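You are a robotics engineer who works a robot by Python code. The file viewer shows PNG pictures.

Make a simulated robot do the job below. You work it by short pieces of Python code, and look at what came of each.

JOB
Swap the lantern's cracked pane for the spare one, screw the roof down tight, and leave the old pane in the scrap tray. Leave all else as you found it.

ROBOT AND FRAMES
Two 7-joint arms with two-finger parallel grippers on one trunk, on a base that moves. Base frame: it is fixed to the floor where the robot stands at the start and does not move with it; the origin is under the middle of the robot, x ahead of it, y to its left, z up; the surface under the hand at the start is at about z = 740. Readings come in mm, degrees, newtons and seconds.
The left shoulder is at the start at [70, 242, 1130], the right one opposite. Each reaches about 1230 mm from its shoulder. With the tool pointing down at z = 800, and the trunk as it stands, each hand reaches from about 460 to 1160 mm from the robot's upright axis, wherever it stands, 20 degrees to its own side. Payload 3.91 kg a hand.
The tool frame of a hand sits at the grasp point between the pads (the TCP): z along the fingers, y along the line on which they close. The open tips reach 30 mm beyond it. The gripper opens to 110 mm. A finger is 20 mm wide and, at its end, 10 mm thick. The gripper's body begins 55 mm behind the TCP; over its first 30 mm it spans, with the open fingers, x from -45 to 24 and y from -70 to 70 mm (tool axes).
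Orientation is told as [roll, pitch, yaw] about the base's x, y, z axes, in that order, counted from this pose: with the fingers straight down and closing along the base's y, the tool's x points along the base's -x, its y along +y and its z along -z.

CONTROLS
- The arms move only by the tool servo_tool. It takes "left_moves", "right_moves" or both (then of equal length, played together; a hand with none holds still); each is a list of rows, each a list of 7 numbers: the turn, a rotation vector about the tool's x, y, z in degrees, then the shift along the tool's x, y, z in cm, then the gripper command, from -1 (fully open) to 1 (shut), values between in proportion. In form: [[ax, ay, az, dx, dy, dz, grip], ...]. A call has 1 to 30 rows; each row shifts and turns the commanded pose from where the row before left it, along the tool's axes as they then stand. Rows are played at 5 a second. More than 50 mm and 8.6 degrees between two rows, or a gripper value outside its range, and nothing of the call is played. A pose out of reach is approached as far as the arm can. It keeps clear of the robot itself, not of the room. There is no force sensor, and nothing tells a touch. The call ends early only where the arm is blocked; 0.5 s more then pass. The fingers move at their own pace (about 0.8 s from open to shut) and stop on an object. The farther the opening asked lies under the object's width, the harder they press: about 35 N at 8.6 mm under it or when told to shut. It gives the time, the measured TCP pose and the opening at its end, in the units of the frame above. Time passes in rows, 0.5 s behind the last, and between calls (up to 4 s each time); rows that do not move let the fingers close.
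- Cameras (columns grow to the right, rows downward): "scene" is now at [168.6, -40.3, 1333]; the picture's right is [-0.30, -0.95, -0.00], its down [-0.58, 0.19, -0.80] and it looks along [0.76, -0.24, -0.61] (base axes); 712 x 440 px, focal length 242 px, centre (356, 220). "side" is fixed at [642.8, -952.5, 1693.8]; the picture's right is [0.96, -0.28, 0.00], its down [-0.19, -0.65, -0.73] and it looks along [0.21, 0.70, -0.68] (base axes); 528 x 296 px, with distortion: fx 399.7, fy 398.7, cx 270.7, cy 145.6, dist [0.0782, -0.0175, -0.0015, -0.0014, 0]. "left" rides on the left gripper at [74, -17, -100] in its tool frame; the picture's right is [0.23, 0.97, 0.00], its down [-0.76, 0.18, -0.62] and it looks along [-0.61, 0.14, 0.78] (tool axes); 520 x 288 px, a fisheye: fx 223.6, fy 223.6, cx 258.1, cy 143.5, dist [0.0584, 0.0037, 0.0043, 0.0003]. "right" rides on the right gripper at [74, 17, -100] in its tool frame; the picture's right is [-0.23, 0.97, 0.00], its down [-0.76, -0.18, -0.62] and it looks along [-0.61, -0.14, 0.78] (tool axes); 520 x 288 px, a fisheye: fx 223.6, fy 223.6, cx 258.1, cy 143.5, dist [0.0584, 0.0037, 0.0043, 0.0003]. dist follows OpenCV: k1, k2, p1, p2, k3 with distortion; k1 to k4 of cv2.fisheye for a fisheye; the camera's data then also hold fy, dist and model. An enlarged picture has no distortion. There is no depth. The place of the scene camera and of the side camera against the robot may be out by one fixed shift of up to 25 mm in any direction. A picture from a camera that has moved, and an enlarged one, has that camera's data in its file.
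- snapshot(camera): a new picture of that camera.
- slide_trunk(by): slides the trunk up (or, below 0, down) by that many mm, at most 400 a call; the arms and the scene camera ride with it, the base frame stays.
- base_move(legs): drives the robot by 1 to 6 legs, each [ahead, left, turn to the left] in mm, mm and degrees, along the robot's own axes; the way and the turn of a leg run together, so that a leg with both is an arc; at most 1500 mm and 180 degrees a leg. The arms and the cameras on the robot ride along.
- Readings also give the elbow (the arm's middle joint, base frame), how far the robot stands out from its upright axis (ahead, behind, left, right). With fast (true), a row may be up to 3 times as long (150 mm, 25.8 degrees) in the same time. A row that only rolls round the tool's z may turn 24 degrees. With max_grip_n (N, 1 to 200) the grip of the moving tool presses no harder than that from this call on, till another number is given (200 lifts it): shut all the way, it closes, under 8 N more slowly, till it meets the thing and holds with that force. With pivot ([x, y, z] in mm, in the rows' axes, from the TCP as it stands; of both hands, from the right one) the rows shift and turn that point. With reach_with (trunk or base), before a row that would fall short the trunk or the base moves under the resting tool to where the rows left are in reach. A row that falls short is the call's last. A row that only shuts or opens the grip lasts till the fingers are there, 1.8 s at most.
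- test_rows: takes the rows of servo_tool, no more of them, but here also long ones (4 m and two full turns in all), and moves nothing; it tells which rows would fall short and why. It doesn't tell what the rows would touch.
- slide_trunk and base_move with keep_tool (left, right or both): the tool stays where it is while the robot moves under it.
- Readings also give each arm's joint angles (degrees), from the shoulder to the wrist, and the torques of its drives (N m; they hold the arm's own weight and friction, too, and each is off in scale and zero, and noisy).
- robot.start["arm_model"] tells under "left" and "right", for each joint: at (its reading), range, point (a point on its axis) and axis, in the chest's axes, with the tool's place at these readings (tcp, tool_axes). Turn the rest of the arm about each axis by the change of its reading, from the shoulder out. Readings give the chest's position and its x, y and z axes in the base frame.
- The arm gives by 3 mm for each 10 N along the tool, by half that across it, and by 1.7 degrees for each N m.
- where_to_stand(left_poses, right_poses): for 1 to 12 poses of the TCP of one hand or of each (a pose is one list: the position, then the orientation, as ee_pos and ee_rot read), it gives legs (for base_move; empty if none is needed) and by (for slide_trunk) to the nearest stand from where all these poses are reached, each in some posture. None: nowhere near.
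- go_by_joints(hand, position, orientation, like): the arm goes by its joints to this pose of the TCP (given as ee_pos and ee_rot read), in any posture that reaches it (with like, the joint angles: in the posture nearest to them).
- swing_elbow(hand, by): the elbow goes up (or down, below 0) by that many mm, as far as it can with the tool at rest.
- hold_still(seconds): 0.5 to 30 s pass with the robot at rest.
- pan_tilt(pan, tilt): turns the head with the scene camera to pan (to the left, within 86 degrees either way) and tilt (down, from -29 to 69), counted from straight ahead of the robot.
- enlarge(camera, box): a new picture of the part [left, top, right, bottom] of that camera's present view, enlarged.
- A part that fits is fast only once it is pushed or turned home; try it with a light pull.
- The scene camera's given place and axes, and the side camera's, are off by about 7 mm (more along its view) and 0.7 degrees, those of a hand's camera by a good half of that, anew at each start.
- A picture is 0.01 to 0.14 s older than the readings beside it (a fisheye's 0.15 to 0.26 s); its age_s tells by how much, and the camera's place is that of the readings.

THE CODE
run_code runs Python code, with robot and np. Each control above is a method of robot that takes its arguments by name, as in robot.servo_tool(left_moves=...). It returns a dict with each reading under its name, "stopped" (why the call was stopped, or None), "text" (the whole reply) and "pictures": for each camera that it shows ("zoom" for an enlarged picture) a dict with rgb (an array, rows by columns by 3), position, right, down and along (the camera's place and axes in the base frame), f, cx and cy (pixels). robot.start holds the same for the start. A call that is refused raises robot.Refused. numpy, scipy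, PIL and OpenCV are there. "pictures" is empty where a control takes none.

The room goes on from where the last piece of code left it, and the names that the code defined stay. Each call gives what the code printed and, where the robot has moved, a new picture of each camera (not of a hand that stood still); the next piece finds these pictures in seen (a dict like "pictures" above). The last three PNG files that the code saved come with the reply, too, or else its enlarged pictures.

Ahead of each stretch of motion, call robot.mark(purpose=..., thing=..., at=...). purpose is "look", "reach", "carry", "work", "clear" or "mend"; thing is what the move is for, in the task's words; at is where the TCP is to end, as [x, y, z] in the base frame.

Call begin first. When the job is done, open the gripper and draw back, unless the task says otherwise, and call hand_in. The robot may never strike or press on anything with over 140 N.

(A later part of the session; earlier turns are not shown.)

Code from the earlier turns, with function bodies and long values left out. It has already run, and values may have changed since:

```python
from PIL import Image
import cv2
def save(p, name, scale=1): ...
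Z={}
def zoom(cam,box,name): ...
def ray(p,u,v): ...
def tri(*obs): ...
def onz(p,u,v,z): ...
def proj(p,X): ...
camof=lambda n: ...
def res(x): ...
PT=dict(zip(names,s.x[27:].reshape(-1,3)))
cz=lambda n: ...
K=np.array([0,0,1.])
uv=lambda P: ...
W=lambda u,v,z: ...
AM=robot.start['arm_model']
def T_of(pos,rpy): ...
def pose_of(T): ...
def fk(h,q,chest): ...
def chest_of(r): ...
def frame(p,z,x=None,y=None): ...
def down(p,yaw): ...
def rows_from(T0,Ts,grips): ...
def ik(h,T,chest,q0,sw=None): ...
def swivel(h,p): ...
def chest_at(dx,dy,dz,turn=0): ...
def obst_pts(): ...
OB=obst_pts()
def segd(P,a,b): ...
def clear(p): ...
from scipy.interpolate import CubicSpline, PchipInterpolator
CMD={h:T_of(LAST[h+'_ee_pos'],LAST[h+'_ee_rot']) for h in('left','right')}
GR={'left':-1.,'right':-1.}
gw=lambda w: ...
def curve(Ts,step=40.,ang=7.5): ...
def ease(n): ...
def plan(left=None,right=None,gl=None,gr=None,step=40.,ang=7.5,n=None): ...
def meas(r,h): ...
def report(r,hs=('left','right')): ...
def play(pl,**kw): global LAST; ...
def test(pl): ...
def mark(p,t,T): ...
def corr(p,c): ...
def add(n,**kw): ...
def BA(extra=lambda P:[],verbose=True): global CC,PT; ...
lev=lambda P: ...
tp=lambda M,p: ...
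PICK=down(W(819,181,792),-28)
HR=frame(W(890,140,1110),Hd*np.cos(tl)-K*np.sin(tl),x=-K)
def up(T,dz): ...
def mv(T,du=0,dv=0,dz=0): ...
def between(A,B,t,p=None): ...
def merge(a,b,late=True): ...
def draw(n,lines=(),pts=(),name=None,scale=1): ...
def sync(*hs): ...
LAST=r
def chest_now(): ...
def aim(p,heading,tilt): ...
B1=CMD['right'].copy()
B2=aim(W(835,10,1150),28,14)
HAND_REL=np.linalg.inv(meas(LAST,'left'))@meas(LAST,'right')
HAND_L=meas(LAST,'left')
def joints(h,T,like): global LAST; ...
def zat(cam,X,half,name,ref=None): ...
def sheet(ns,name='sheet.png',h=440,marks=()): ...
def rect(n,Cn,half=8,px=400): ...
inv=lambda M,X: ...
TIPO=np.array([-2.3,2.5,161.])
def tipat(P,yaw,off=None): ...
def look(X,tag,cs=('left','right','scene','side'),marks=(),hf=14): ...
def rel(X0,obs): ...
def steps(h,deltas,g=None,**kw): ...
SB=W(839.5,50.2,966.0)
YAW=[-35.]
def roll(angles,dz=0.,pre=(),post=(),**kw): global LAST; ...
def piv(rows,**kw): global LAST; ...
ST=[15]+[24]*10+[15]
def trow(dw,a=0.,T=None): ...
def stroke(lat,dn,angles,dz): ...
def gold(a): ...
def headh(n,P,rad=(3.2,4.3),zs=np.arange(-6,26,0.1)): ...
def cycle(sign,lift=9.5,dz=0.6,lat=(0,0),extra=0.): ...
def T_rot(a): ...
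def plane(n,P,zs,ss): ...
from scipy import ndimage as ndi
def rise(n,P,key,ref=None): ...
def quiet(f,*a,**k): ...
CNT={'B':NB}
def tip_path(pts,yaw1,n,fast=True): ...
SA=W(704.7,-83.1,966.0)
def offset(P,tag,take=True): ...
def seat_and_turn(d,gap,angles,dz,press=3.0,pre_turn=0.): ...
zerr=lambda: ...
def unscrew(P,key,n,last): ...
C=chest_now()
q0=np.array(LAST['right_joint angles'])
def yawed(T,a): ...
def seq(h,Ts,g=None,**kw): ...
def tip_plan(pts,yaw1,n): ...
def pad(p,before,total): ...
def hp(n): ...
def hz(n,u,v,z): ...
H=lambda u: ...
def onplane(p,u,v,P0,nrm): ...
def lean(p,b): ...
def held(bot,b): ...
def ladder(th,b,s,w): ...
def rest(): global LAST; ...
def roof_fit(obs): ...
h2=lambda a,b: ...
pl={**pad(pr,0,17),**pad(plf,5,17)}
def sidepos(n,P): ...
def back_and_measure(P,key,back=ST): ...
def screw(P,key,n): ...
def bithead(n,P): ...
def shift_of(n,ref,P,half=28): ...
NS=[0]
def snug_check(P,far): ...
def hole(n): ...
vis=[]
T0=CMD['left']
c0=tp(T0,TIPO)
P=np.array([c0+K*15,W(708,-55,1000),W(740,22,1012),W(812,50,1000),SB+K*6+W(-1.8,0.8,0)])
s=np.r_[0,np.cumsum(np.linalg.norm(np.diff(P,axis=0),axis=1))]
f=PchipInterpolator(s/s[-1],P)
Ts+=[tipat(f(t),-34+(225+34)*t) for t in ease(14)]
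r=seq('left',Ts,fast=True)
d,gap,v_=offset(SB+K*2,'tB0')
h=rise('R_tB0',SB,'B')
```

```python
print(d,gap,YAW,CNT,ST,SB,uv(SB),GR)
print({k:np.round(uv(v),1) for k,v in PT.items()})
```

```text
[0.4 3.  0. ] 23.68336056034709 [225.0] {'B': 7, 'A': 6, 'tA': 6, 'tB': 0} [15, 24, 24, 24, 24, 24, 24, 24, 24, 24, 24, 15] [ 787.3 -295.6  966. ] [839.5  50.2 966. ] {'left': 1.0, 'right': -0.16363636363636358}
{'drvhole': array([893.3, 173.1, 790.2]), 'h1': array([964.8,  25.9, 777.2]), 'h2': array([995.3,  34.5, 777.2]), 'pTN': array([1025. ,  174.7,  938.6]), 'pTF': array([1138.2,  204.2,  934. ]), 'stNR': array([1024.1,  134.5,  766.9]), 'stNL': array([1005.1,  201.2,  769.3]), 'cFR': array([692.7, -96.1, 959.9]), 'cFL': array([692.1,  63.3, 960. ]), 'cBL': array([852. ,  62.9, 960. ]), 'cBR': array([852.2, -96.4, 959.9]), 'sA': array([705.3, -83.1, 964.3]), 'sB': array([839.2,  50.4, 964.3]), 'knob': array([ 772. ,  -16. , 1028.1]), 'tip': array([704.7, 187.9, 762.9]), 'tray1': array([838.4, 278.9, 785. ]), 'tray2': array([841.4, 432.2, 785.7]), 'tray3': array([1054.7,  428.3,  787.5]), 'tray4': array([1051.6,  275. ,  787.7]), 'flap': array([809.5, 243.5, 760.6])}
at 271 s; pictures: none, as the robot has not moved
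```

```python
print([j['range'] for j in robot.start['arm_model']['left']['joints']] if 'joints' in robot.start['arm_model']['left'] else robot.start['arm_model']['left'])
print(LAST['left_joint angles'])
mark('work','back screw of the roof',tipat(SB,-61))
r=seat_and_turn(d,gap,[-10,-16]+[-24]*10+[-12],-0.6,press=3.2,pre_turn=-8)
CNT['tB']=1
d,gap,v_=offset(SB+K*1,'tB1b');print('rise',rise('R_tB1b',SB,'B'),'q7',r['left_joint angles'][6],'tq7',r['left_joint torques'][6],'zerr %.1f'%zerr())
Image.fromarray(v_).save('a.png')
```

```text
{'at': [104.51, 9.26, -85.24, 61.53, -80.79, 102.55, -126.11], 'range': [[-66.0, 170.0], [-23.0, 147.0], [-147.0, 147.0], [2.0, 144.0], [-164.0, 164.0], [-115.0, 115.0], [-172.0, 172.0]], 'point': [[61.3, 160.7, 0.5], [61.3, 247.3, 0.2], [216.0, 273.6, 41.4], [581.9, 298.4, 142.1], [702.0, 195.4, 185.2], [896.2, -71.7, 263.8], [897.0, -72.1, 208.8]], 'axis': [[0.0, -1.0, 0.0043], [-0.2579, 0.0041, 0.9662], [-0.9536, -0.162, -0.2539], [0.27, -0.086, -0.959], [-0.5719, 0.7869, -0.2315], [0.8078, 0.5894, 0.0076], [-0.0147, 0.0073, 0.9999]], 'slides': [False, False, False, False, False, False, False], 'tcp': [899.0, -73.1, 73.8], 'tool_axes': [[-0.9999, 0.0, -0.0147], [0.0001, 1.0, -0.0073], [0.0147, -0.0073, -0.9999]]}
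[132.2, -9.6, -117.2, 82.1, -40.3, 69.5, 117.0]
t 274.1 stopped None
left uv [ 838.8   47.9 1126.3] rot [0.3, -0.2, -60.7] w 31.5 err [3.6 0.4 5.7] [-0.3 -0.2 -0.3] 
   q [104.3, -4.6, -85.5, 82.4, -76.8, 94.7, -152.4] elb [ 579.7  481.  1268.3] 
   tq [41.47, -1.75, 16.36, -8.01, -0.15, 0.21, 0.75]
tip [843.1  48.9 965.3] cmd tip [838.6  48.2 959.6] yaw -61.0
tB1b off uv [ 0.1 -0.2] gap R 14.6 sc 14.4 widths [8.5 5.6 8.5 5.4]
rise 2.8 q7 -152.4 tq7 0.75 zerr 5.7
at 274 s; pictures: scene, left, side, a.png
```

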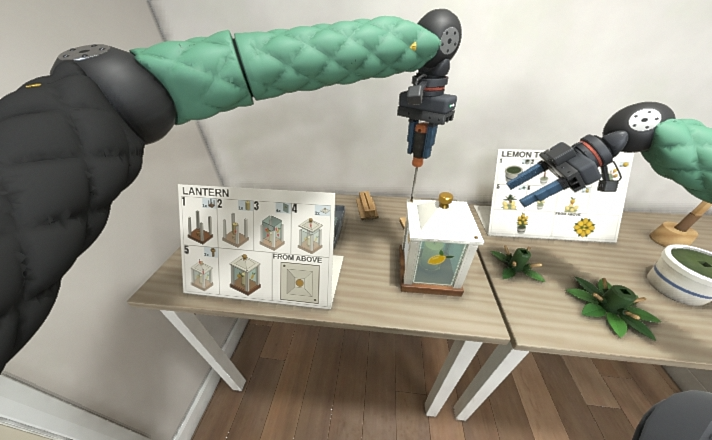

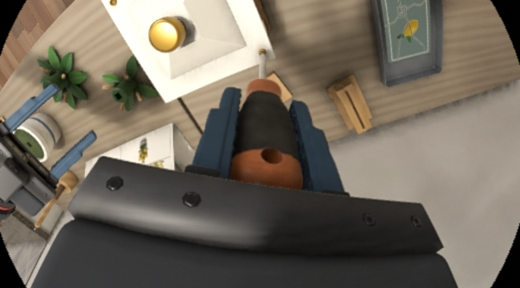

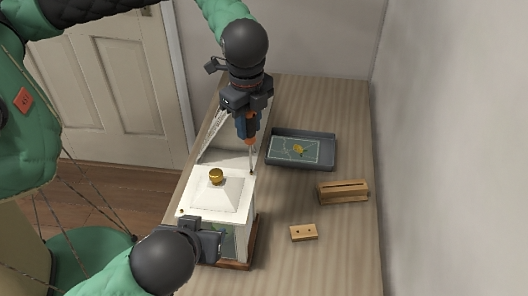

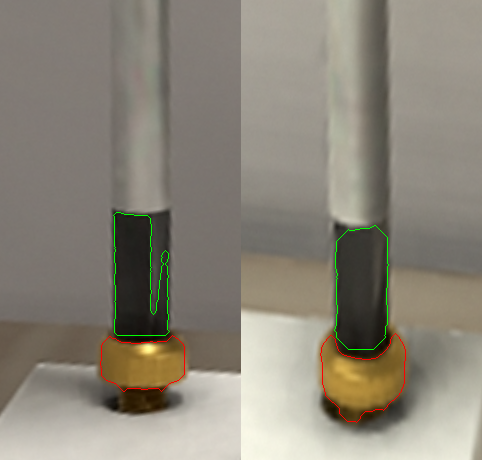

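```python
screw(SB,'tB',3)
```

```text
tB2a off uv [0.8 0.7] gap R 19.7 sc 18.6 widths [8.5 5.2 8.4 5.2]
   lifted: rise 2.9 side (-1.6, 2.7, 0.46)
tB2b off uv [ 0.1 -0.1] gap R 14.6 sc 14.4 widths [8.5 5.4 8.5 5.4]
   stroke 2 rise 2.1 q7 -152.2 tq7 0.85 zerr 4.9
tB3a off uv [-1.4 -0.2] gap R 20.8 sc 19.7 widths [8.5 5.1 8.5 5.2]
   lifted: rise 2.25 side (-2.2, 2.2, 0.47)
tB3b off uv [ 0.  -0.1] gap R 14.5 sc 14.4 widths [8.5 5.6 8.5 5.4]
   stroke 3 rise 1.6 q7 -152.0 tq7 0.77 zerr 4.2
tB4a off uv [ 0.  -0.3] gap R 20.1 sc 18.9 widths [8.5 5.2 8.5 5.2]
   lifted: rise 1.6 side (-2.95, 1.3, 0.47)
tB4b off uv [ 0.  -0.1] gap R 14.5 sc 14.4 widths [8.5 5.5 8.5 5.3]
   stroke 4 rise 1.0 q7 -152.5 tq7 0.85 zerr 3.6
at 297 s; pictures: scene, side, a.png
```

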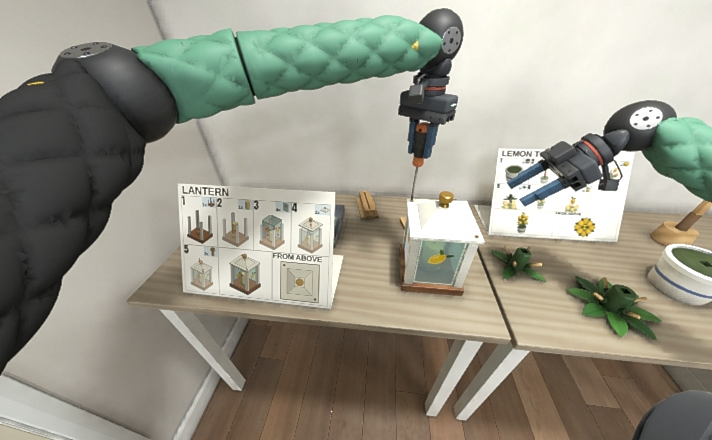

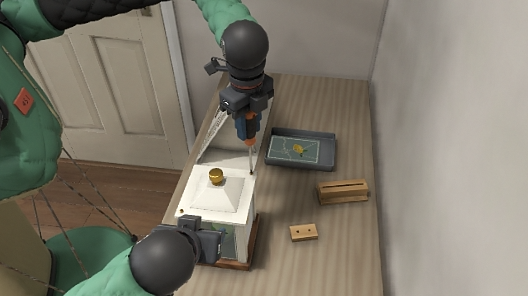

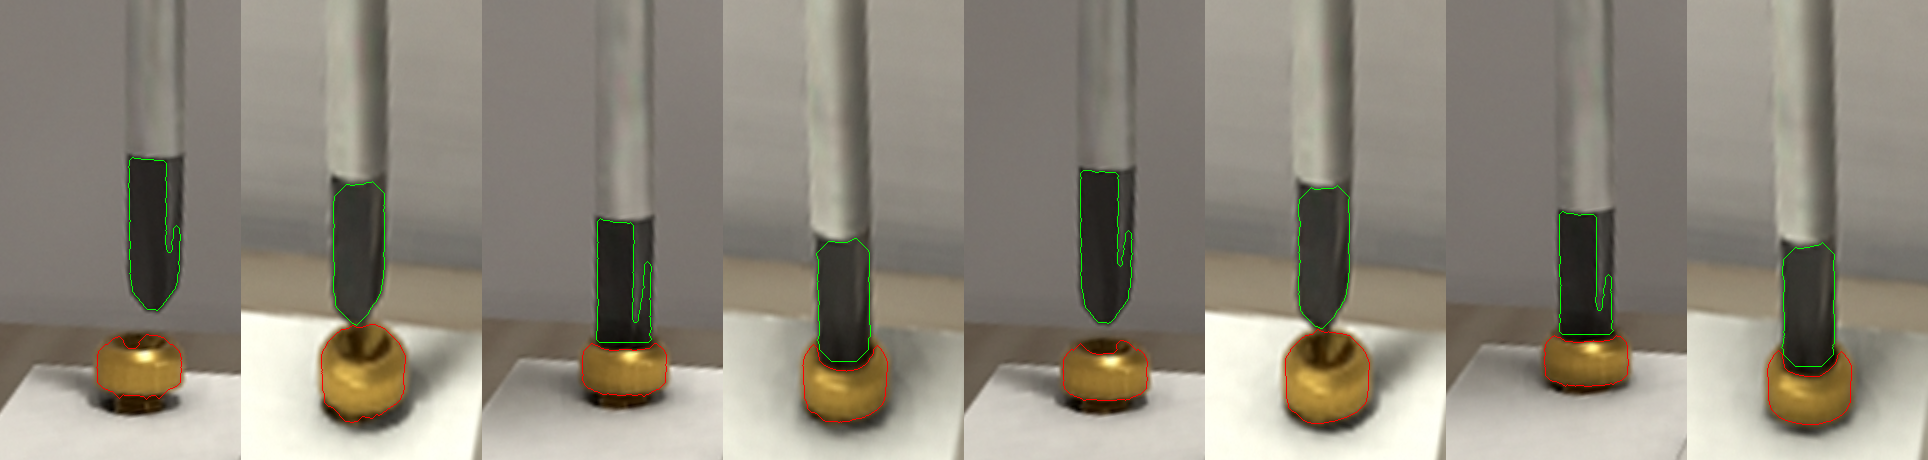

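```python
screw(SB,'tB',1)
print(LAST['left_joint torques'],LAST['left_ee_rot'])
```

```text
tB5a off uv [-0.   0.3] gap R 19.8 sc 18.5 widths [8.4 5.2 8.5 5.2]
   lifted: rise 1.0 side (-3.4, 0.9, 0.45)
tB5b off uv [-0.  -0.1] gap R 14.6 sc 14.3 widths [8.4 5.5 8.5 5.3]
   stroke 5 rise 0.3 q7 -152.3 tq7 0.88 zerr 3.4
[43.96, -2.69, 19.09, -9.02, 0.23, -0.41, 0.88] [0.7, 0.2, -60.8]
at 304 s; pictures: scene, side, a.png
```

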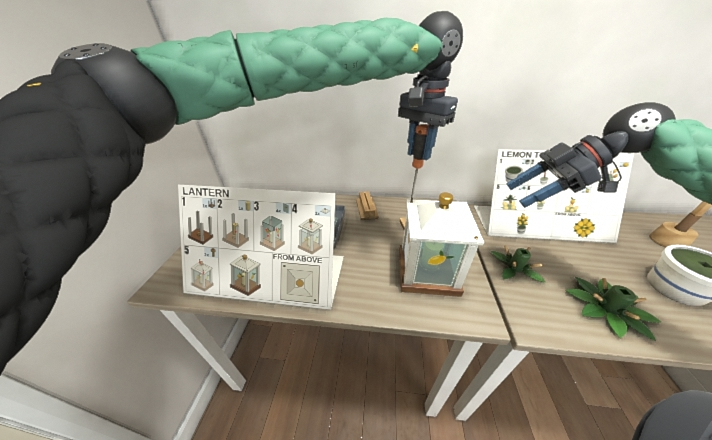

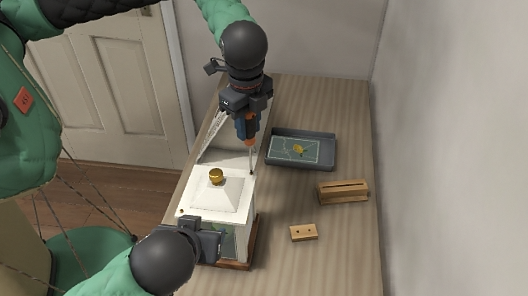

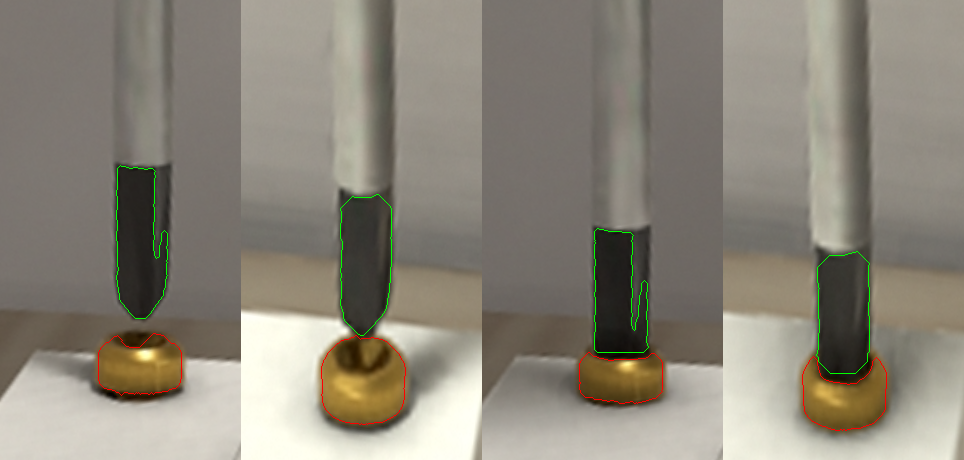

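```python
d,gap,v_,r=back_and_measure(SB,'tB')
assert 17.5<gap<28 and np.linalg.norm(d)<5
r=seat_and_turn(d,gap,[-15,-20,-18],0,press=4,pre_turn=8)
g,s,v=snug_check(SB,PT['cFR'])
Image.fromarray(np.hstack([v_,v])).save('a.png')
```

```text
tB6a off uv [ 0.3 -0.3] gap R 20.1 sc 18.7 widths [8.5 5.2 8.5 5.2]
   lifted: rise 0.5 side (-3.95, 0.3, 0.46)
t 308.9 stopped None
left uv [ 842.7   50.1 1124.1] rot [0.4, -0.5, 164.5] w 31.2 err [ 1.9 -0.8  2.8] [-0.4 -0.5 -0.5] 
   q [123.2, -6.8, -107.8, 81.6, -52.8, 75.9, 63.1] elb [ 525.2  438.9 1414.6] 
   tq [40.69, 6.69, 14.57, -15.37, -0.68, 0.44, 0.81]
tip [839.6  45.9 963.1] cmd tip [838.9  48.1 960.3] yaw 164.0
yaw 164.0 gap 14.9 lantern px (np.int64(0), np.int64(0)) hole (6, 0) tq7 0.81 meas yaw 164.5 w 31.2 zerr 2.8
at 309 s; pictures: scene, left, side, a.png
```

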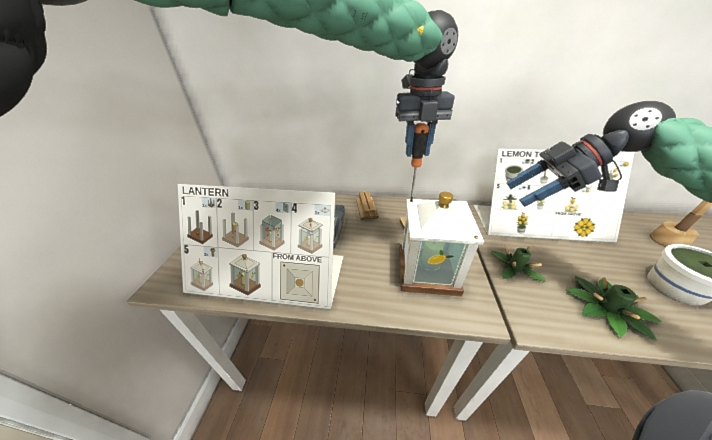

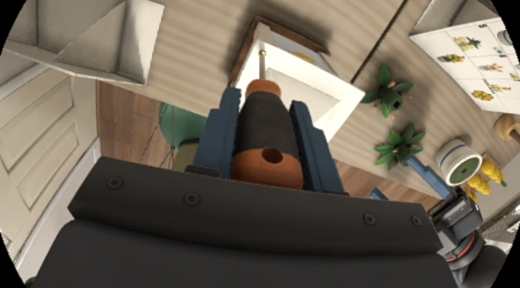

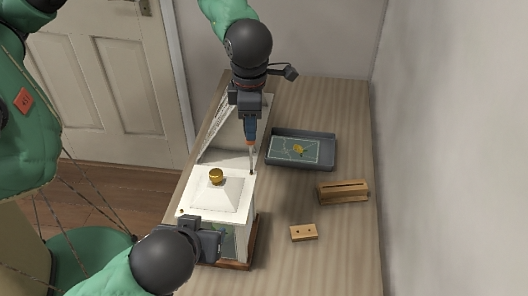

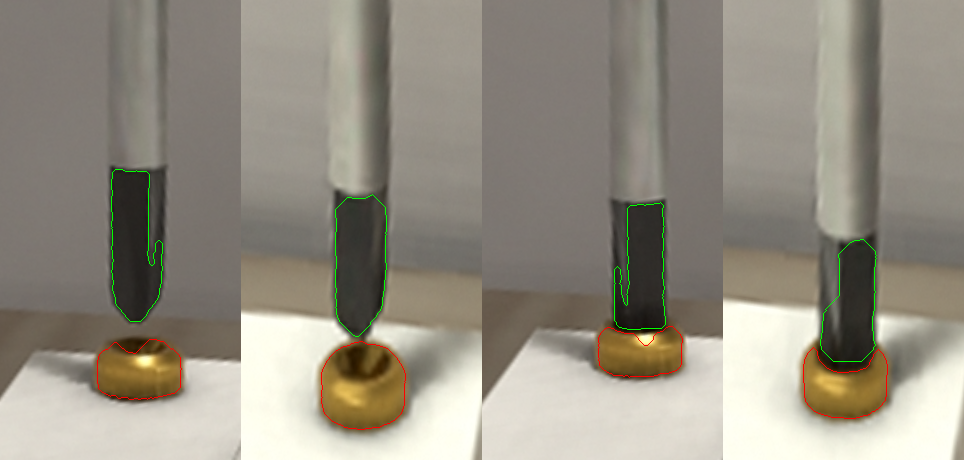

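```python
for ang in ([-22,-23],[-22,-23],[-15,-15],[-15,-15]):
    r=quiet(roll,ang)
    g,s,v=snug_check(SB,PT['cFR'])
    if r['stopped'] or g>16.3 or max(abs(s[0]),abs(s[1]))>3 or r['left_joint torques'][6]<0.35: break
Image.fromarray(v).save('a.png')
```

```text
yaw 119.0 gap 15.0 lantern px (np.int64(0), np.int64(0)) hole (6, -1) tq7 0.7 meas yaw 119.6 w 31.2 zerr 2.5
yaw 74.0 gap 14.7 lantern px (np.int64(0), np.int64(0)) hole (6, -1) tq7 0.97 meas yaw 74.5 w 31.2 zerr 2.0
yaw 44.0 gap 15.1 lantern px (np.int64(0), np.int64(0)) hole (5, -1) tq7 0.73 meas yaw 44.7 w 31.2 zerr 1.6
yaw 14.0 gap 14.9 lantern px (np.int64(0), np.int64(0)) hole (5, -1) tq7 0.56 meas yaw 14.9 w 31.2 zerr 2.9
at 312 s; pictures: scene, left, side, a.png
```

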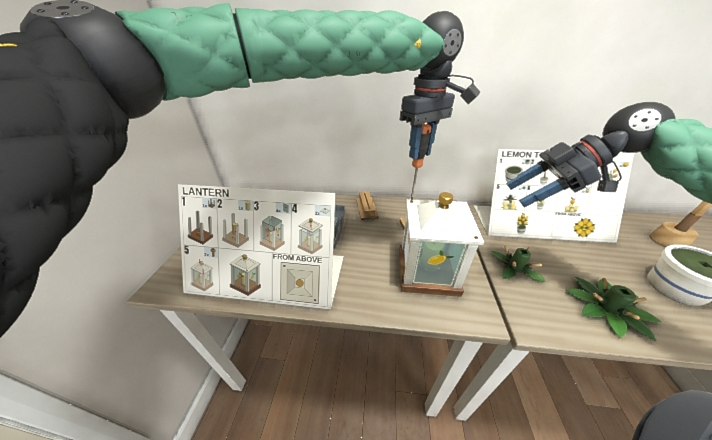

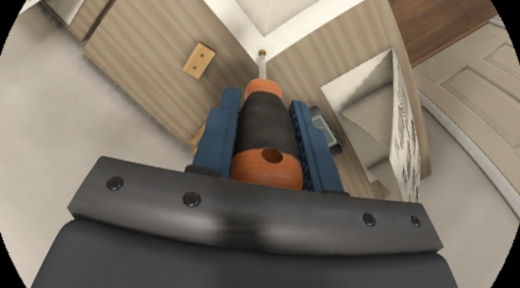

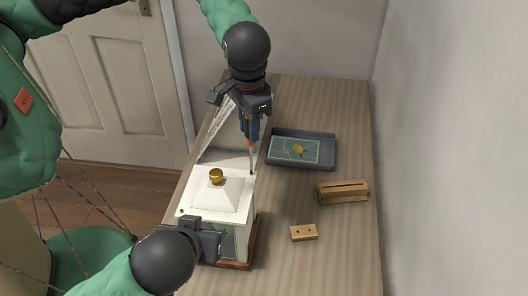

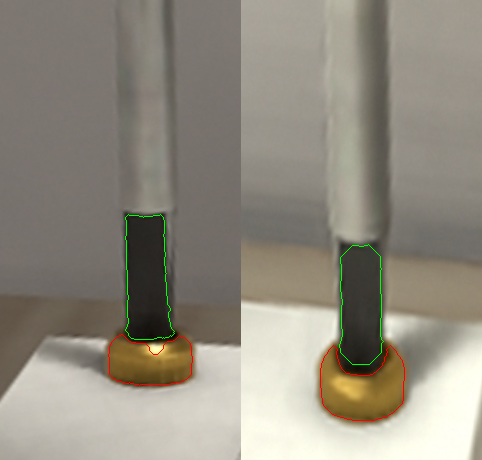

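```python
for ang in ([-15,-15],[-15,-15],[-8,-7],[-8,-7]):
    r=quiet(roll,ang)
    g,s,v=snug_check(SB,PT['cFR']);print('   q7',r['left_joint angles'][6])
    if r['stopped'] or g>16.3 or max(abs(s[0]),abs(s[1]))>3 or r['left_joint torques'][6]<-0.1 or r['left_ee_rot'][2]-YAW[0]>2.0: break
Image.fromarray(v).save('a.png')
```

```text
yaw -16.0 gap 14.6 lantern px (np.int64(0), np.int64(0)) hole (5, -1) tq7 0.37 meas yaw -14.6 w 31.2 zerr 2.2
   q7 -107.0
yaw -46.0 gap 15.1 lantern px (np.int64(0), np.int64(0)) hole (5, -1) tq7 -0.03 meas yaw -44.2 w 31.2 zerr 2.7
   q7 -136.0
yaw -61.0 gap 14.6 lantern px (np.int64(0), np.int64(0)) hole (5, -1) tq7 -0.07 meas yaw -59.0 w 31.2 zerr 2.7
   q7 -150.5
yaw -76.0 gap 14.8 lantern px (np.int64(0), np.int64(0)) hole (5, -1) tq7 -0.23 meas yaw -73.6 w 31.2 zerr 2.1
   q7 -164.9
at 315 s; pictures: scene, left, side, a.png
```

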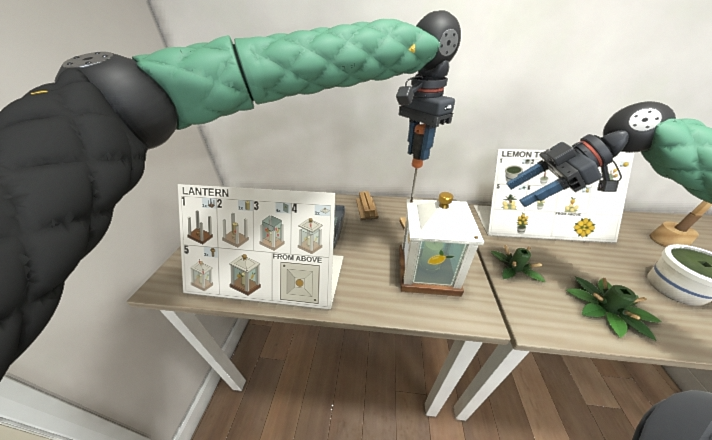

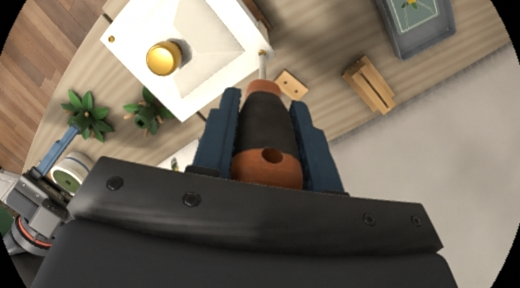

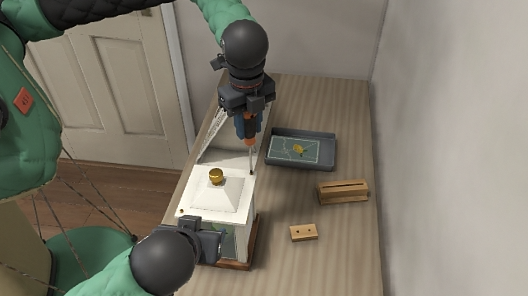

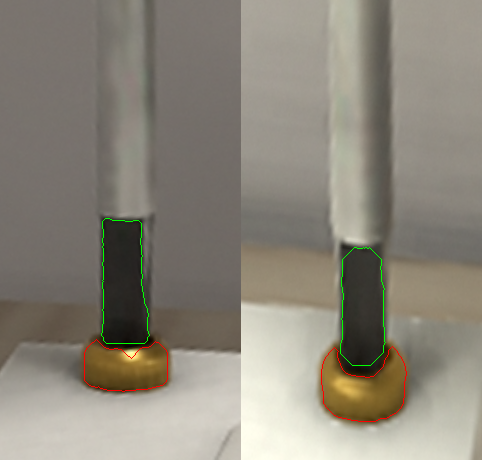

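```python
def desc(T): return np.round(uv(T[:3,3]),1), 'z',np.round(uv(T[:3,2]),3),'x',np.round(uv(T[:3,0]),3)
for n in ['HAND_L','HAND_R','HR','B1','B2','PICK','PICKM','WAIT']: print(n,desc(globals()[n]))
print(HAND_REL)
print(LAST['text'])
```

```text
HAND_L (array([ 908.4,  146.8, 1153.5]), 'z', array([-0., -0., -1.]), 'x', array([-1. , -0.3,  0. ]))
HAND_R (array([ 891.1,  141.9, 1108.8]), 'z', array([ 1. ,  0.3, -0.1]), 'x', array([-0.1, -0. , -1. ]))
HR (array([ 890.,  140., 1110.]), 'z', array([ 1. ,  0.3, -0.1]), 'x', array([-0.1, -0. , -1. ]))
B1 (array([ 850.5,  131.7, 1111.8]), 'z', array([ 1. ,  0.3, -0.1]), 'x', array([-0.1, -0. , -1. ]))
B2 (array([ 835.,   10., 1150.]), 'z', array([ 0.9,  0.5, -0.2]), 'x', array([-0.2, -0.1, -1. ]))
PICK (array([819., 181., 792.]), 'z', array([ 0.,  0., -1.]), 'x', array([-1. ,  0.1,  0. ]))
PICKM (array([820.5, 179.3, 792.6]), 'z', array([-0., -0., -1.]), 'x', array([-1. ,  0.1,  0. ]))
WAIT (array([ 785., -195., 1050.]), 'z', array([ 0. ,  0.7, -0.7]), 'x', array([ 0. , -0.7, -0.7]))
[[ 0.1 -0.  -1.  17.1]
 [ 0.   1.  -0.  -0.1]
 [ 1.  -0.   0.1 45. ]
 [ 0.   0.   0.   1. ]]
time: 315.4
left_ee_pos: [784.9, -296.2, 1123.4]
left_ee_rot: [0.4, 0.0, -73.6]
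left_width: 31.2
left_joint angles: [103.5, -4.5, -84.8, 82.8, -77.8, 95.4, -164.9]
left_joint torques: [44.21, -2.91, 18.19, -7.85, 0.21, 0.19, -0.23]
left_elbow: [730.4, 207.1, 1262.6]
right_ee_pos: [638.4, -496.4, 1049.7]
right_ee_rot: [0.4, -45.9, 65.7]
right_width: 63.4
right_joint angles: [129.7, 107.9, -114.3, 123.2, 121.4, -76.0, -47.5]
right_joint torques: [4.47, -27.65, 16.79, 2.56, 0.83, 0.18, 0.74]
right_elbow: [111.4, -722.9, 1036.6]
left joints allow a turn about the tool's z of: [0.0, -360.0]
trunk travel left (down, up): [-580.0, 360.0]
robot x, y, heading: [136.9, 42.2, -0.2]
stands out: [709.0, 270.0, 309.0, 854.0]
chest position: [144.2, 39.1, 1134.1]
chest axes: [[1.0, -0.0027, -0.0067], [0.0028, 1.0, 0.006], [0.0066, -0.006, 1.0]]
head pan, tilt: [-17.7, 36.8]
at 315 s; pictures: none, as the robot has not moved
```

```python
print({k:np.round(uv(v)) for k,v in OB.items()}); print(AM['right']['range'])
C=chest_now();q0=np.array(LAST['right_joint angles'])
print('swivel now',swivel('right',fk('right',q0,C)[1]))
P1=down(W(822,172,900),-28);P2=between(PICK,HR,.25,W(850,160,1020))
for sw in (100,80,70,60,50,40,30):
    q=q0.copy();print('--- sw',sw)
    for nm,T in (('B2',B2),('B1',B1),('HR',HR),('P2',P2),('P1',P1),('PICK',PICK)):
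        q,e,p=ik('right',T,C,q,sw)
        print(nm,np.round(q),'e %.1f'%e,'sw %.0f'%swivel('right',p),'elb',np.round(uv(p[3])),clear(p) if nm in('P1','PICK') else '')
pl=plan(right=[B2,B1,HR]);print(len(pl['right'][0]),test(pl))
```

```text
Traceback (most recent call last):
  File "code109", line 1, in <module>
    print({k:np.round(uv(v)) for k,v in OB.items()}); print(AM['right']['range'])
                      ~~^^^
  File "code8", line 5, in <lambda>
    uv=lambda P:np.array([P@U,P@V,P[2]])
                ~~~~~~~~^^^^^^^^^^^^^^^^
ValueError: setting an array element with a sequence. The requested array has an inhomogeneous shape after 1 dimensions. The detected shape was (3,) + inhomogeneous part.
at 315 s; pictures: none, as the robot has not moved
```

```python
print({k:np.round([uv(x) for x in np.atleast_2d(v)][:3]).tolist() for k,v in OB.items()}); print(AM['right']['range'])
C=chest_now();q0=np.array(LAST['right_joint angles'])
print('swivel now',swivel('right',fk('right',q0,C)[1]))
P1=down(W(822,172,900),-28);P2=between(PICK,HR,.25,W(850,160,1020))
for sw in (100,80,70,60,50,40,30):
    q=q0.copy();print('--- sw',sw)
    for nm,T in (('B2',B2),('B1',B1),('HR',HR),('P2',P2),('P1',P1),('PICK',PICK)):
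        q,e,p=ik('right',T,C,q,sw)
        print(nm,np.round(q),'e %.1f'%e,'sw %.0f'%swivel('right',p),'elb',np.round(uv(p[3])),clear(p) if nm in('P1','PICK') else '')
pl=plan(right=[B2,B1,HR]);print(len(pl['right'][0]),test(pl))
```

```text
{'roof': [[691.0, -96.0, 962.0], [691.0, -76.0, 962.0], [691.0, -56.0, 962.0]], 'card': [[625.0, 244.0, 765.0], [625.0, 264.0, 765.0], [625.0, 284.0, 765.0]], 'card2': [[940.0, -660.0, 765.0], [940.0, -630.0, 765.0], [940.0, -601.0, 765.0]], 'spare': [[1022.0, 171.0, 943.0], [1044.0, 177.0, 943.0], [1067.0, 182.0, 943.0]]}
[[-66.0, 170.0], [-23.0, 147.0], [-147.0, 147.0], [2.0, 144.0], [-164.0, 164.0], [-115.0, 115.0], [-172.0, 172.0]]
swivel now 107.19235627319064
--- sw 100
B2 [ 49.  84. -36. 143.  32. -59.  68.] e 0.0 sw 99 elb [ 567. -555. 1095.] 
B1 [ 71.  62. -68. 140.   2. -86.  80.] e 0.0 sw 100 elb [ 714. -408. 1043.] 
HR [ 71.  61. -69. 135.   2. -81.  80.] e 0.0 sw 100 elb [ 718. -403. 1044.] 
P2 [ 82.  54. -72. 122.  71. -99.  88.] e 0.0 sw 100 elb [ 762. -338. 1091.] 
P1 [ 74.  51. -74. 117.  82. -97.  91.] e 0.0 sw 100 elb [ 762. -322. 1033.] {'roof': 38, 'card': 108, 'card2': 284, 'spare': 248}
PICK [ 65.  50. -76. 114.  73. -92.  90.] e 0.0 sw 100 elb [ 751. -315.  976.] {'roof': 17, 'card': 88, 'card2': 260, 'spare': 207}
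--- sw 80
B2 [ 155.   83. -147.  143.   28.  -54.   79.] e 0.2 sw 88 elb [ 551. -562. 1190.] 
B1 [ 110.   62. -112.  140.    6.  -84.   99.] e 0.0 sw 80 elb [ 715. -408. 1209.] 
HR [ 108.   61. -111.  135.    5.  -80.   99.] e 0.0 sw 80 elb [ 719. -403. 1205.] 
P2 [ 111.   54. -107.  122.   79.  -82.   93.] e 0.0 sw 80 elb [ 745. -346. 1241.] 
P1 [ 100.   51. -107.  117.   92.  -80.   92.] e 0.0 sw 80 elb [ 770. -318. 1179.] {'roof': 92, 'card': 108, 'card2': 335, 'spare': 248}
PICK [  90.   49. -107.  114.   83.  -75.   94.] e 0.0 sw 80 elb [ 780. -300. 1117.] {'roof': 18, 'card': 88, 'card2': 296, 'spare': 207}
--- sw 70
B2 [ 155.   83. -147.  143.   28.  -54.   80.] e 0.4 sw 88 elb [ 551. -562. 1190.] 
B1 [ 125.   57. -129.  140.    8.  -83.  109.] e 0.0 sw 70 elb [ 706. -388. 1288.] 
HR [ 123.   57. -129.  135.    7.  -79.  109.] e 0.0 sw 70 elb [ 711. -383. 1283.] 
P2 [ 124.   50. -122.  122.   83.  -73.   94.] e 0.0 sw 70 elb [ 728. -333. 1314.] 
P1 [ 112.   48. -121.  117.   97.  -71.   92.] e 0.0 sw 70 elb [ 765. -299. 1250.] {'roof': 114, 'card': 108, 'card2': 365, 'spare': 248}
PICK [ 101.   46. -121.  114.   88.  -66.   95.] e 0.0 sw 70 elb [ 786. -275. 1185.] {'roof': 36, 'card': 88, 'card2': 322, 'spare': 207}
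--- sw 60
B2 [ 155.   83. -147.  143.   28.  -54.   80.] e 0.7 sw 88 elb [ 552. -562. 1191.] 
B1 [ 135.   51. -142.  140.    9.  -82.  119.] e 0.0 sw 60 elb [ 691. -357. 1362.] 
HR [ 134.   50. -142.  135.    8.  -78.  118.] e 0.0 sw 60 elb [ 697. -352. 1357.] 
P2 [ 133.   45. -135.  122.   87.  -64.   95.] e 0.0 sw 60 elb [ 707. -308. 1383.] 
P1 [ 121.   43. -133.  117.  102.  -62.   90.] e 0.0 sw 60 elb [ 755. -269. 1317.] {'roof': 134, 'card': 108, 'card2': 398, 'spare': 248}
PICK [ 110.   41. -133.  114.   93.  -58.   94.] e 0.0 sw 60 elb [ 785. -241. 1249.] {'roof': 60, 'card': 88, 'card2': 352, 'spare': 207}
--- sw 50
B2 [ 155.   83. -147.  143.   28.  -54.   80.] e 0.9 sw 87 elb [ 552. -561. 1191.] 
B1 [ 139.   47. -147.  140.    9.  -81.  123.] e 0.1 sw 55 elb [ 682. -338. 1396.] 
HR [ 138.   47. -147.  135.    8.  -77.  123.] e 0.1 sw 55 elb [ 689. -331. 1391.] 
P2 [ 141.   39. -145.  122.   91.  -55.   95.] e 0.0 sw 50 elb [ 680. -272. 1444.] 
P1 [ 128.   37. -144.  117.  108.  -54.   87.] e 0.0 sw 50 elb [ 740. -230. 1377.] {'roof': 150, 'card': 108, 'card2': 431, 'spare': 248}
PICK [ 117.   35. -143.  114.   98.  -49.   93.] e 0.0 sw 50 elb [ 779. -198. 1306.] {'roof': 84, 'card': 88, 'card2': 386, 'spare': 207}
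--- sw 40
B2 [ 155.   83. -147.  143.   28.  -54.   80.] e 1.2 sw 87 elb [ 552. -561. 1192.] 
B1 [ 139.   47. -147.  140.   10.  -81.  123.] e 0.3 sw 55 elb [ 682. -337. 1396.] 
HR [ 138.   47. -147.  135.    8.  -77.  123.] e 0.2 sw 55 elb [ 689. -331. 1392.] 
P2 [ 142.   37. -147.  122.   92.  -53.   95.] e 0.1 sw 48 elb [ 674. -262. 1458.] 
P1 [ 130.   34. -147.  117.  111.  -51.   86.] e 0.1 sw 46 elb [ 733. -213. 1397.] {'roof': 156, 'card': 108, 'card2': 443, 'spare': 248}
PICK [ 119.   32. -147.  114.  101.  -45.   93.] e 0.0 sw 46 elb [ 774. -177. 1329.] {'roof': 94, 'card': 88, 'card2': 401, 'spare': 207}
--- sw 30
B2 [ 155.   83. -147.  143.   27.  -54.   80.] e 1.4 sw 87 elb [ 552. -561. 1193.] 
B1 [ 139.   47. -147.  140.   10.  -81.  123.] e 0.4 sw 55 elb [ 682. -337. 1396.] 
HR [ 138.   47. -147.  135.    8.  -77.  123.] e 0.4 sw 55 elb [ 689. -331. 1392.] 
P2 [ 142.   37. -147.  122.   92.  -53.   95.] e 0.2 sw 48 elb [ 674. -262. 1458.] 
P1 [ 130.   34. -147.  117.  111.  -51.   86.] e 0.2 sw 46 elb [ 733. -213. 1397.] {'roof': 156, 'card': 108, 'card2': 443, 'spare': 248}
PICK [ 119.   32. -147.  114.  101.  -45.   93.] e 0.1 sw 46 elb [ 774. -177. 1329.] {'roof': 94, 'card': 87, 'card2': 401, 'spare': 207}
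16 every row is in reach
at 315 s; pictures: scene, side
```

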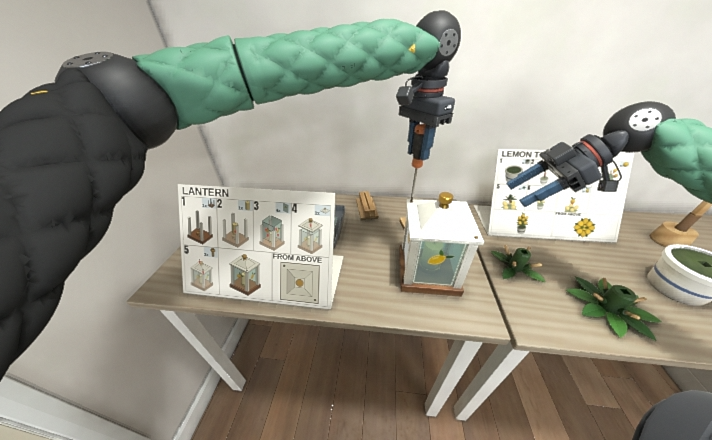

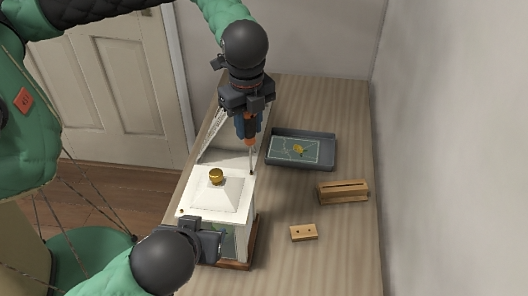

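```python
mark('clear','back screw of the roof',up(CMD['left'],22))
g=GR['left']
r=piv([[0,0,-4.,0,0,-0.2,g],[0,0,-1.,0,0,-0.6,g],[0,0,0,0,0,-1.4,g]])
rest()
d,gap,v_=offset(SB+K*1,'tBend');zat('side',SB,20,'sd_tBend')
print('rise',rise('R_tBend',SB,'B'),'side',sidepos('sd_tBend',SB))
print([k for k in Z if k.startswith(('R_','sd_'))][:40])
```

```text
t 317.1 stopped None
left uv [ 837.    50.2 1143. ] rot [-0.1, -0.2, -70.7] w 31.2 err [ 1.5  2.1 -0.3] [ 0.1 -0.2 -0.3] 
   q [104.8, -4.5, -84.4, 81.9, -76.3, 95.7, -162.6] elb [ 577.   483.4 1276.8] 
   tq [47.4, -0.06, 21.08, -10.67, 0.02, 0.54, 0.72]
tip [840.6  49.6 982. ] cmd tip [838.9  48.1 982.3] yaw -71.0
tBend off uv [ 0.8 -0.5] gap R 34.2 sc 32.2 widths [8.5 4.8 8.5 4.6]
rise 0.15 side (-4.3, -0.0, 0.44)
['sd_roof', 'sd_pane', 'sd_tray', 'sd_L', 'R_lan', 'sd_card', 'sd_all', 'R_lan2', 'R_sA', 'R_drv', 'R_drvb', 'R_sB', 'R_tray', 'R_drvc', 'R_drvd', 'R_drve', 'sd_h1', 'sd_h2', 'sd_h3', 'sd_t1', 'R_t1', 'R_sA2', 'R_sB2', 'R_b1', 'sd_b1', 'R_b2', 'sd_b2', 'R_b3', 'sd_b3', 'R_b4', 'sd_b4', 'R_b5', 'sd_b5', 'R_b6', 'sd_b6', 'R_bb3', 'R_bb4', 'R_b7', 'sd_b7', 'R_b8']
at 318 s; pictures: scene, left, side, 808_zoom.png, 810_zoom.png, 812_zoom.png
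```

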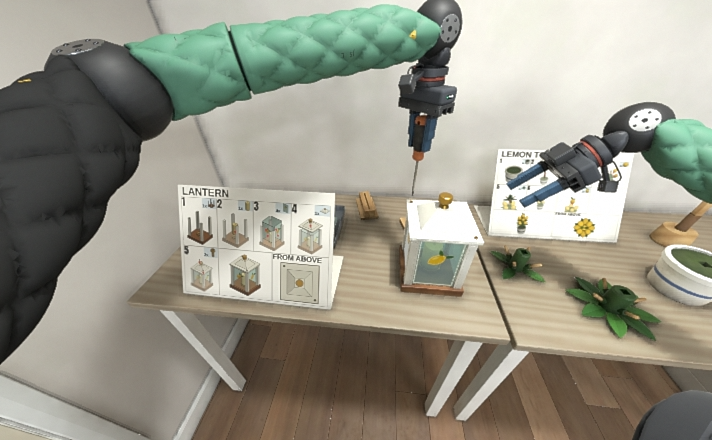

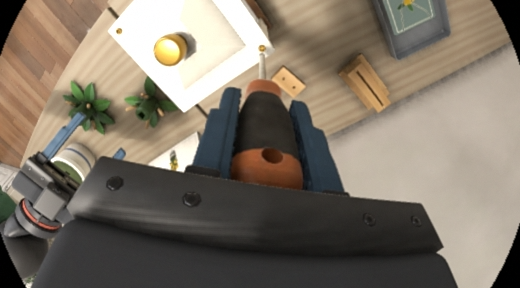

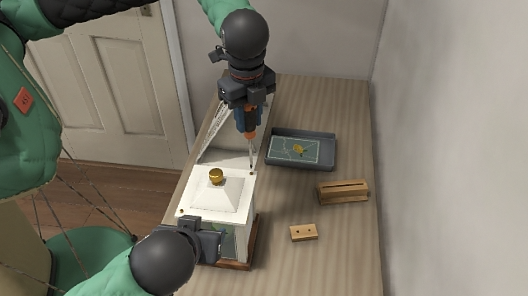

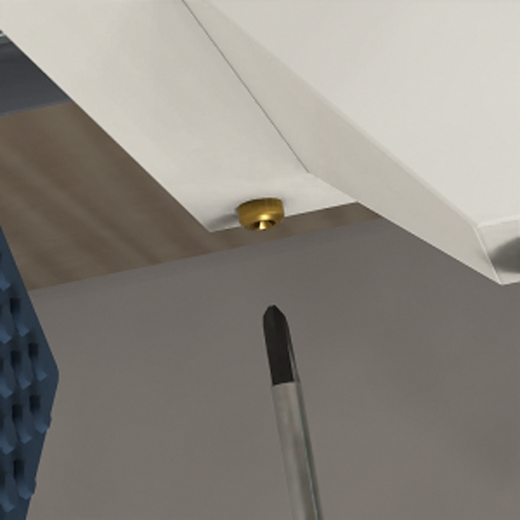

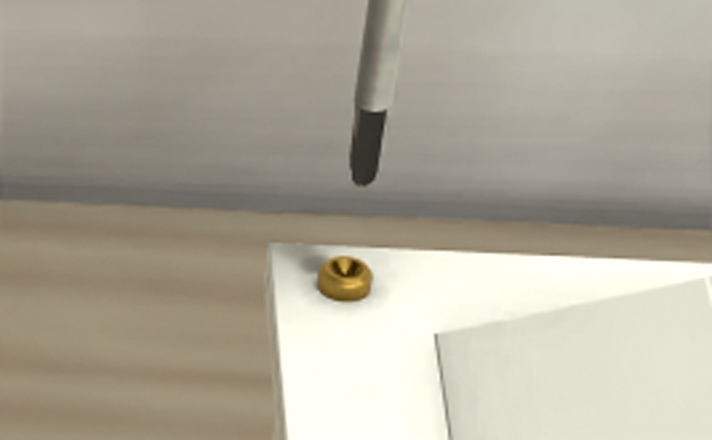

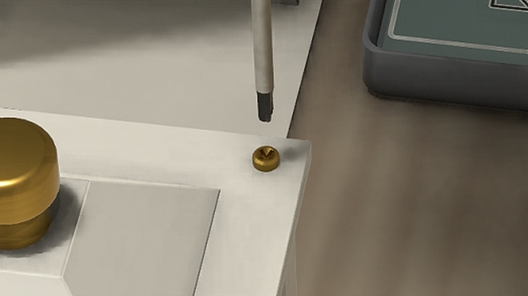

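```python
def box_pts(x,y,z,s=10):
    g=np.meshgrid(*[np.linspace(a,b,max(2,int((b-a)/s)+1)) for a,b in(x,y,z)]);return np.stack([a.ravel() for a in g],1)
def hand_pts(w,side):
    P=[box_pts((-10,10),(w/2,w/2+12),(-55,30),6),box_pts((-10,10),(-w/2-12,-w/2),(-55,30),6),box_pts((-45,24),(-70,70),(-85,-55)),box_pts((-45,45),(-50,50),(-230,-85),15),box_pts((50,100),(17*side-25,17*side+25),(-130,-85))]
    return np.vstack(P)
def drv_pts():
    a=np.linspace(0,2*np.pi,12,endpoint=False)
    return np.array([[-1+r*np.cos(t),1+r*np.sin(t),z] for z in np.arange(-45,162,6) for r in [16 if z<62 else 3] for t in a])
from scipy.spatial import cKDTree
X=lambda T,P:P@T[:3,:3].T+T[:3,3]
LP=np.vstack([hand_pts(31,-1),drv_pts()]);RP=hand_pts(64,1)
envP=np.vstack([OB['roof'],OB['card']]);env=cKDTree(envP)
offL=meas(LAST,'left')[:3,3]-CMD['left'][:3,3]
LH=down(HAND_L[:3,3]-offL+K*10,-9.2)
HRn=up(HR,10)
back=lambda T,d:T@np.array([[1,0,0,0],[0,1,0,0],[0,0,1,-d],[0,0,0,1.]])
M1=aim(W(825,-95,1140),58,26);M2=aim(W(835,45,1140),28,11);B1n=back(HRn,50)
pl_l=plan(left=[LH]);pl_r=plan(right=[M1,M2,B1n]);n=len(pl_r['right'][0]);print(len(pl_l['left'][0]),n)
pl=merge(pl_l,pl_r,late=False)
q=np.array(LAST['right_joint angles']);C=chest_now()
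for i in range(n):
    TL,TR=pl['left'][1][i],pl['right'][1][i]
    dd=cKDTree(X(TL,LP)).query(X(TR,RP))[0].min();de=env.query(X(TR,RP))[0].min();dl=env.query(X(TL,LP))[0].min()
    q,e,p=ik('right',TR,C,q,95)
    print(i,np.round(uv(TR[:3,3])),'LR %.0f  R-env %.0f L-env %.0f'%(dd,de,dl),np.round(q),round(e,1),clear(p)['roof'],clear(p)['card2'])
print(test(pl))
```

```text
11 14
0 [ 788. -190. 1059.] LR 185  R-env 104 L-env 25 [ 94. 106. -86. 124. 129. -65. -52.] 0.0 325 347
1 [ 795. -179. 1077.] LR 180  R-env 107 L-env 25 [ 91. 106. -82. 124. 129. -61. -48.] 0.0 329 358
2 [ 804. -161. 1101.] LR 168  R-env 110 L-env 28 [ 88. 106. -77. 126. 128. -54. -42.] 0.0 331 373
3 [ 812. -141. 1121.] LR 153  R-env 102 L-env 35 [ 85. 105. -74. 128. 124. -47. -33.] 0.0 325 387
4 [ 819. -120. 1135.] LR 136  R-env 95 L-env 45 [ 84. 104. -72. 130. 117. -41. -22.] 0.0 310 398
5 [ 825.  -97. 1140.] LR 119  R-env 92 L-env 57 [ 85. 103. -73. 132. 105. -35.  -7.] 0.0 287 406
6 [ 829.  -72. 1140.] LR 107  R-env 91 L-env 69 [ 87. 100. -75. 135.  85. -32.  14.] 0.0 259 415
7 [ 831.  -44. 1140.] LR 99  R-env 86 L-env 82 [ 90.  97. -78. 138.  62. -34.  37.] 0.0 229 429
8 [ 832.  -13. 1140.] LR 91  R-env 55 L-env 95 [ 96.  92. -86. 141.  43. -41.  57.] 0.0 202 446
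9 [ 833.   20. 1140.] LR 76  R-env 35 L-env 104 [ 79.  86. -70. 143.  29. -51.  70.] 0.0 180 456
10 [ 836.   53. 1140.] LR 58  R-env 28 L-env 107 [ 80.  79. -72. 143.  20. -63.  77.] 0.0 168 447
11 [ 839.   90. 1133.] LR 38  R-env 50 L-env 107 [ 81.  71. -76. 143.  12. -75.  82.] 0.0 153 404
12 [ 841.  116. 1126.] LR 31  R-env 72 L-env 107 [ 81.  66. -78. 142.   6. -83.  84.] 0.0 136 371
13 [ 842.  127. 1124.] LR 27  R-env 74 L-env 107 [ 81.  64. -79. 141.   4. -86.  85.] 0.0 128 358
every row is in reach
at 318 s; pictures: scene, side
```

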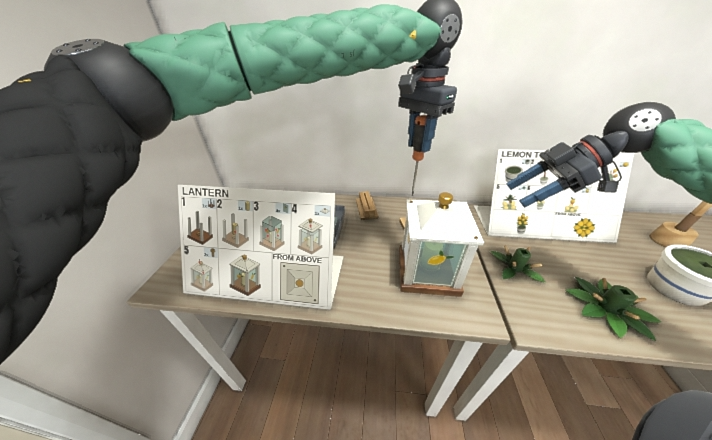

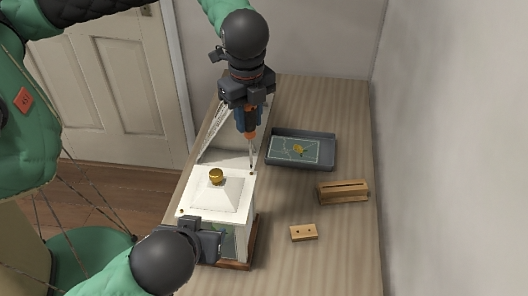

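```python
LH=down(HAND_L[:3,3]-offL+W(10,0,35),-9.2);HRn=mv(HR,10,0,35)
M1=aim(W(832,-95,1160),58,26);M2=aim(W(845,45,1166),28,11);B1n=back(HRn,50)
pl=merge(plan(left=[LH]),plan(right=[M1,M2,B1n]),late=False)
print([(round(cKDTree(X(a,LP)).query(X(b,RP))[0].min()),round(env.query(X(b,RP))[0].min())) for a,b in zip(pl['left'][1],pl['right'][1])])
t=test(pl);print(t);assert 'every row' in t
mark('carry','screwdriver',LH)
r=play(pl);YAW[0]=-9.2
rest()
ML=meas(LAST,'left');MR=meas(LAST,'right');print(np.round(np.linalg.inv(ML)@MR,2));print(np.round(HAND_REL,2))
zoom('right',[130,0,390,200],'R_ho1');zat('side',ML[:3,3]-K*50,110,'sd_ho1');zat('scene',ML[:3,3]-K*50,110,'sc_ho1')
```

```text
[(185, 105), (179, 112), (165, 116), (149, 111), (132, 110), (115, 112), (103, 115), (96, 98), (91, 71), (76, 59), (58, 52), (37, 62), (31, 84), (27, 95)]
every row is in reach
t 320.9 stopped None
left uv [ 918.4  144.2 1189.8] rot [0.1, -0.2, -9.2] w 31.2 err [ 1.5 -0.4  0.9] [-0.1 -0.2 -0. ] 
   q [109.3, -2.1, -88.3, 70.5, -72.8, 96.7, -115.1] elb [ 559.9  498.8 1316.1] 
   tq [50.12, 0.59, 18.32, -11.73, -0.08, 0.58, 0.75]
right uv [ 849.9  127.1 1144.5] rot [0.7, -85.9, -9.8] w 63.4 err [-1.9 -0.  -4.1] [ 0.1 -0.   0.1] 
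   q [117.7, 62.1, -116.3, 140.1, 9.3, -82.8, 100.1] elb [ 691.1 -415.  1253.7] 
   tq [28.03, -15.19, 15.25, -0.72, -0.54, -0.37, 0.65]
[[ 0.1  0.  -1.  69.6]
 [-0.   1.   0.   0.3]
 [ 1.   0.   0.1 42.7]
 [ 0.   0.   0.   1. ]]
[[ 0.1 -0.  -1.  17.1]
 [ 0.   1.  -0.  -0.1]
 [ 1.  -0.   0.1 45. ]
 [ 0.   0.   0.   1. ]]
at 321 s; pictures: scene, right, left, side, 819_zoom.png, 821_zoom.png, 823_zoom.png
```

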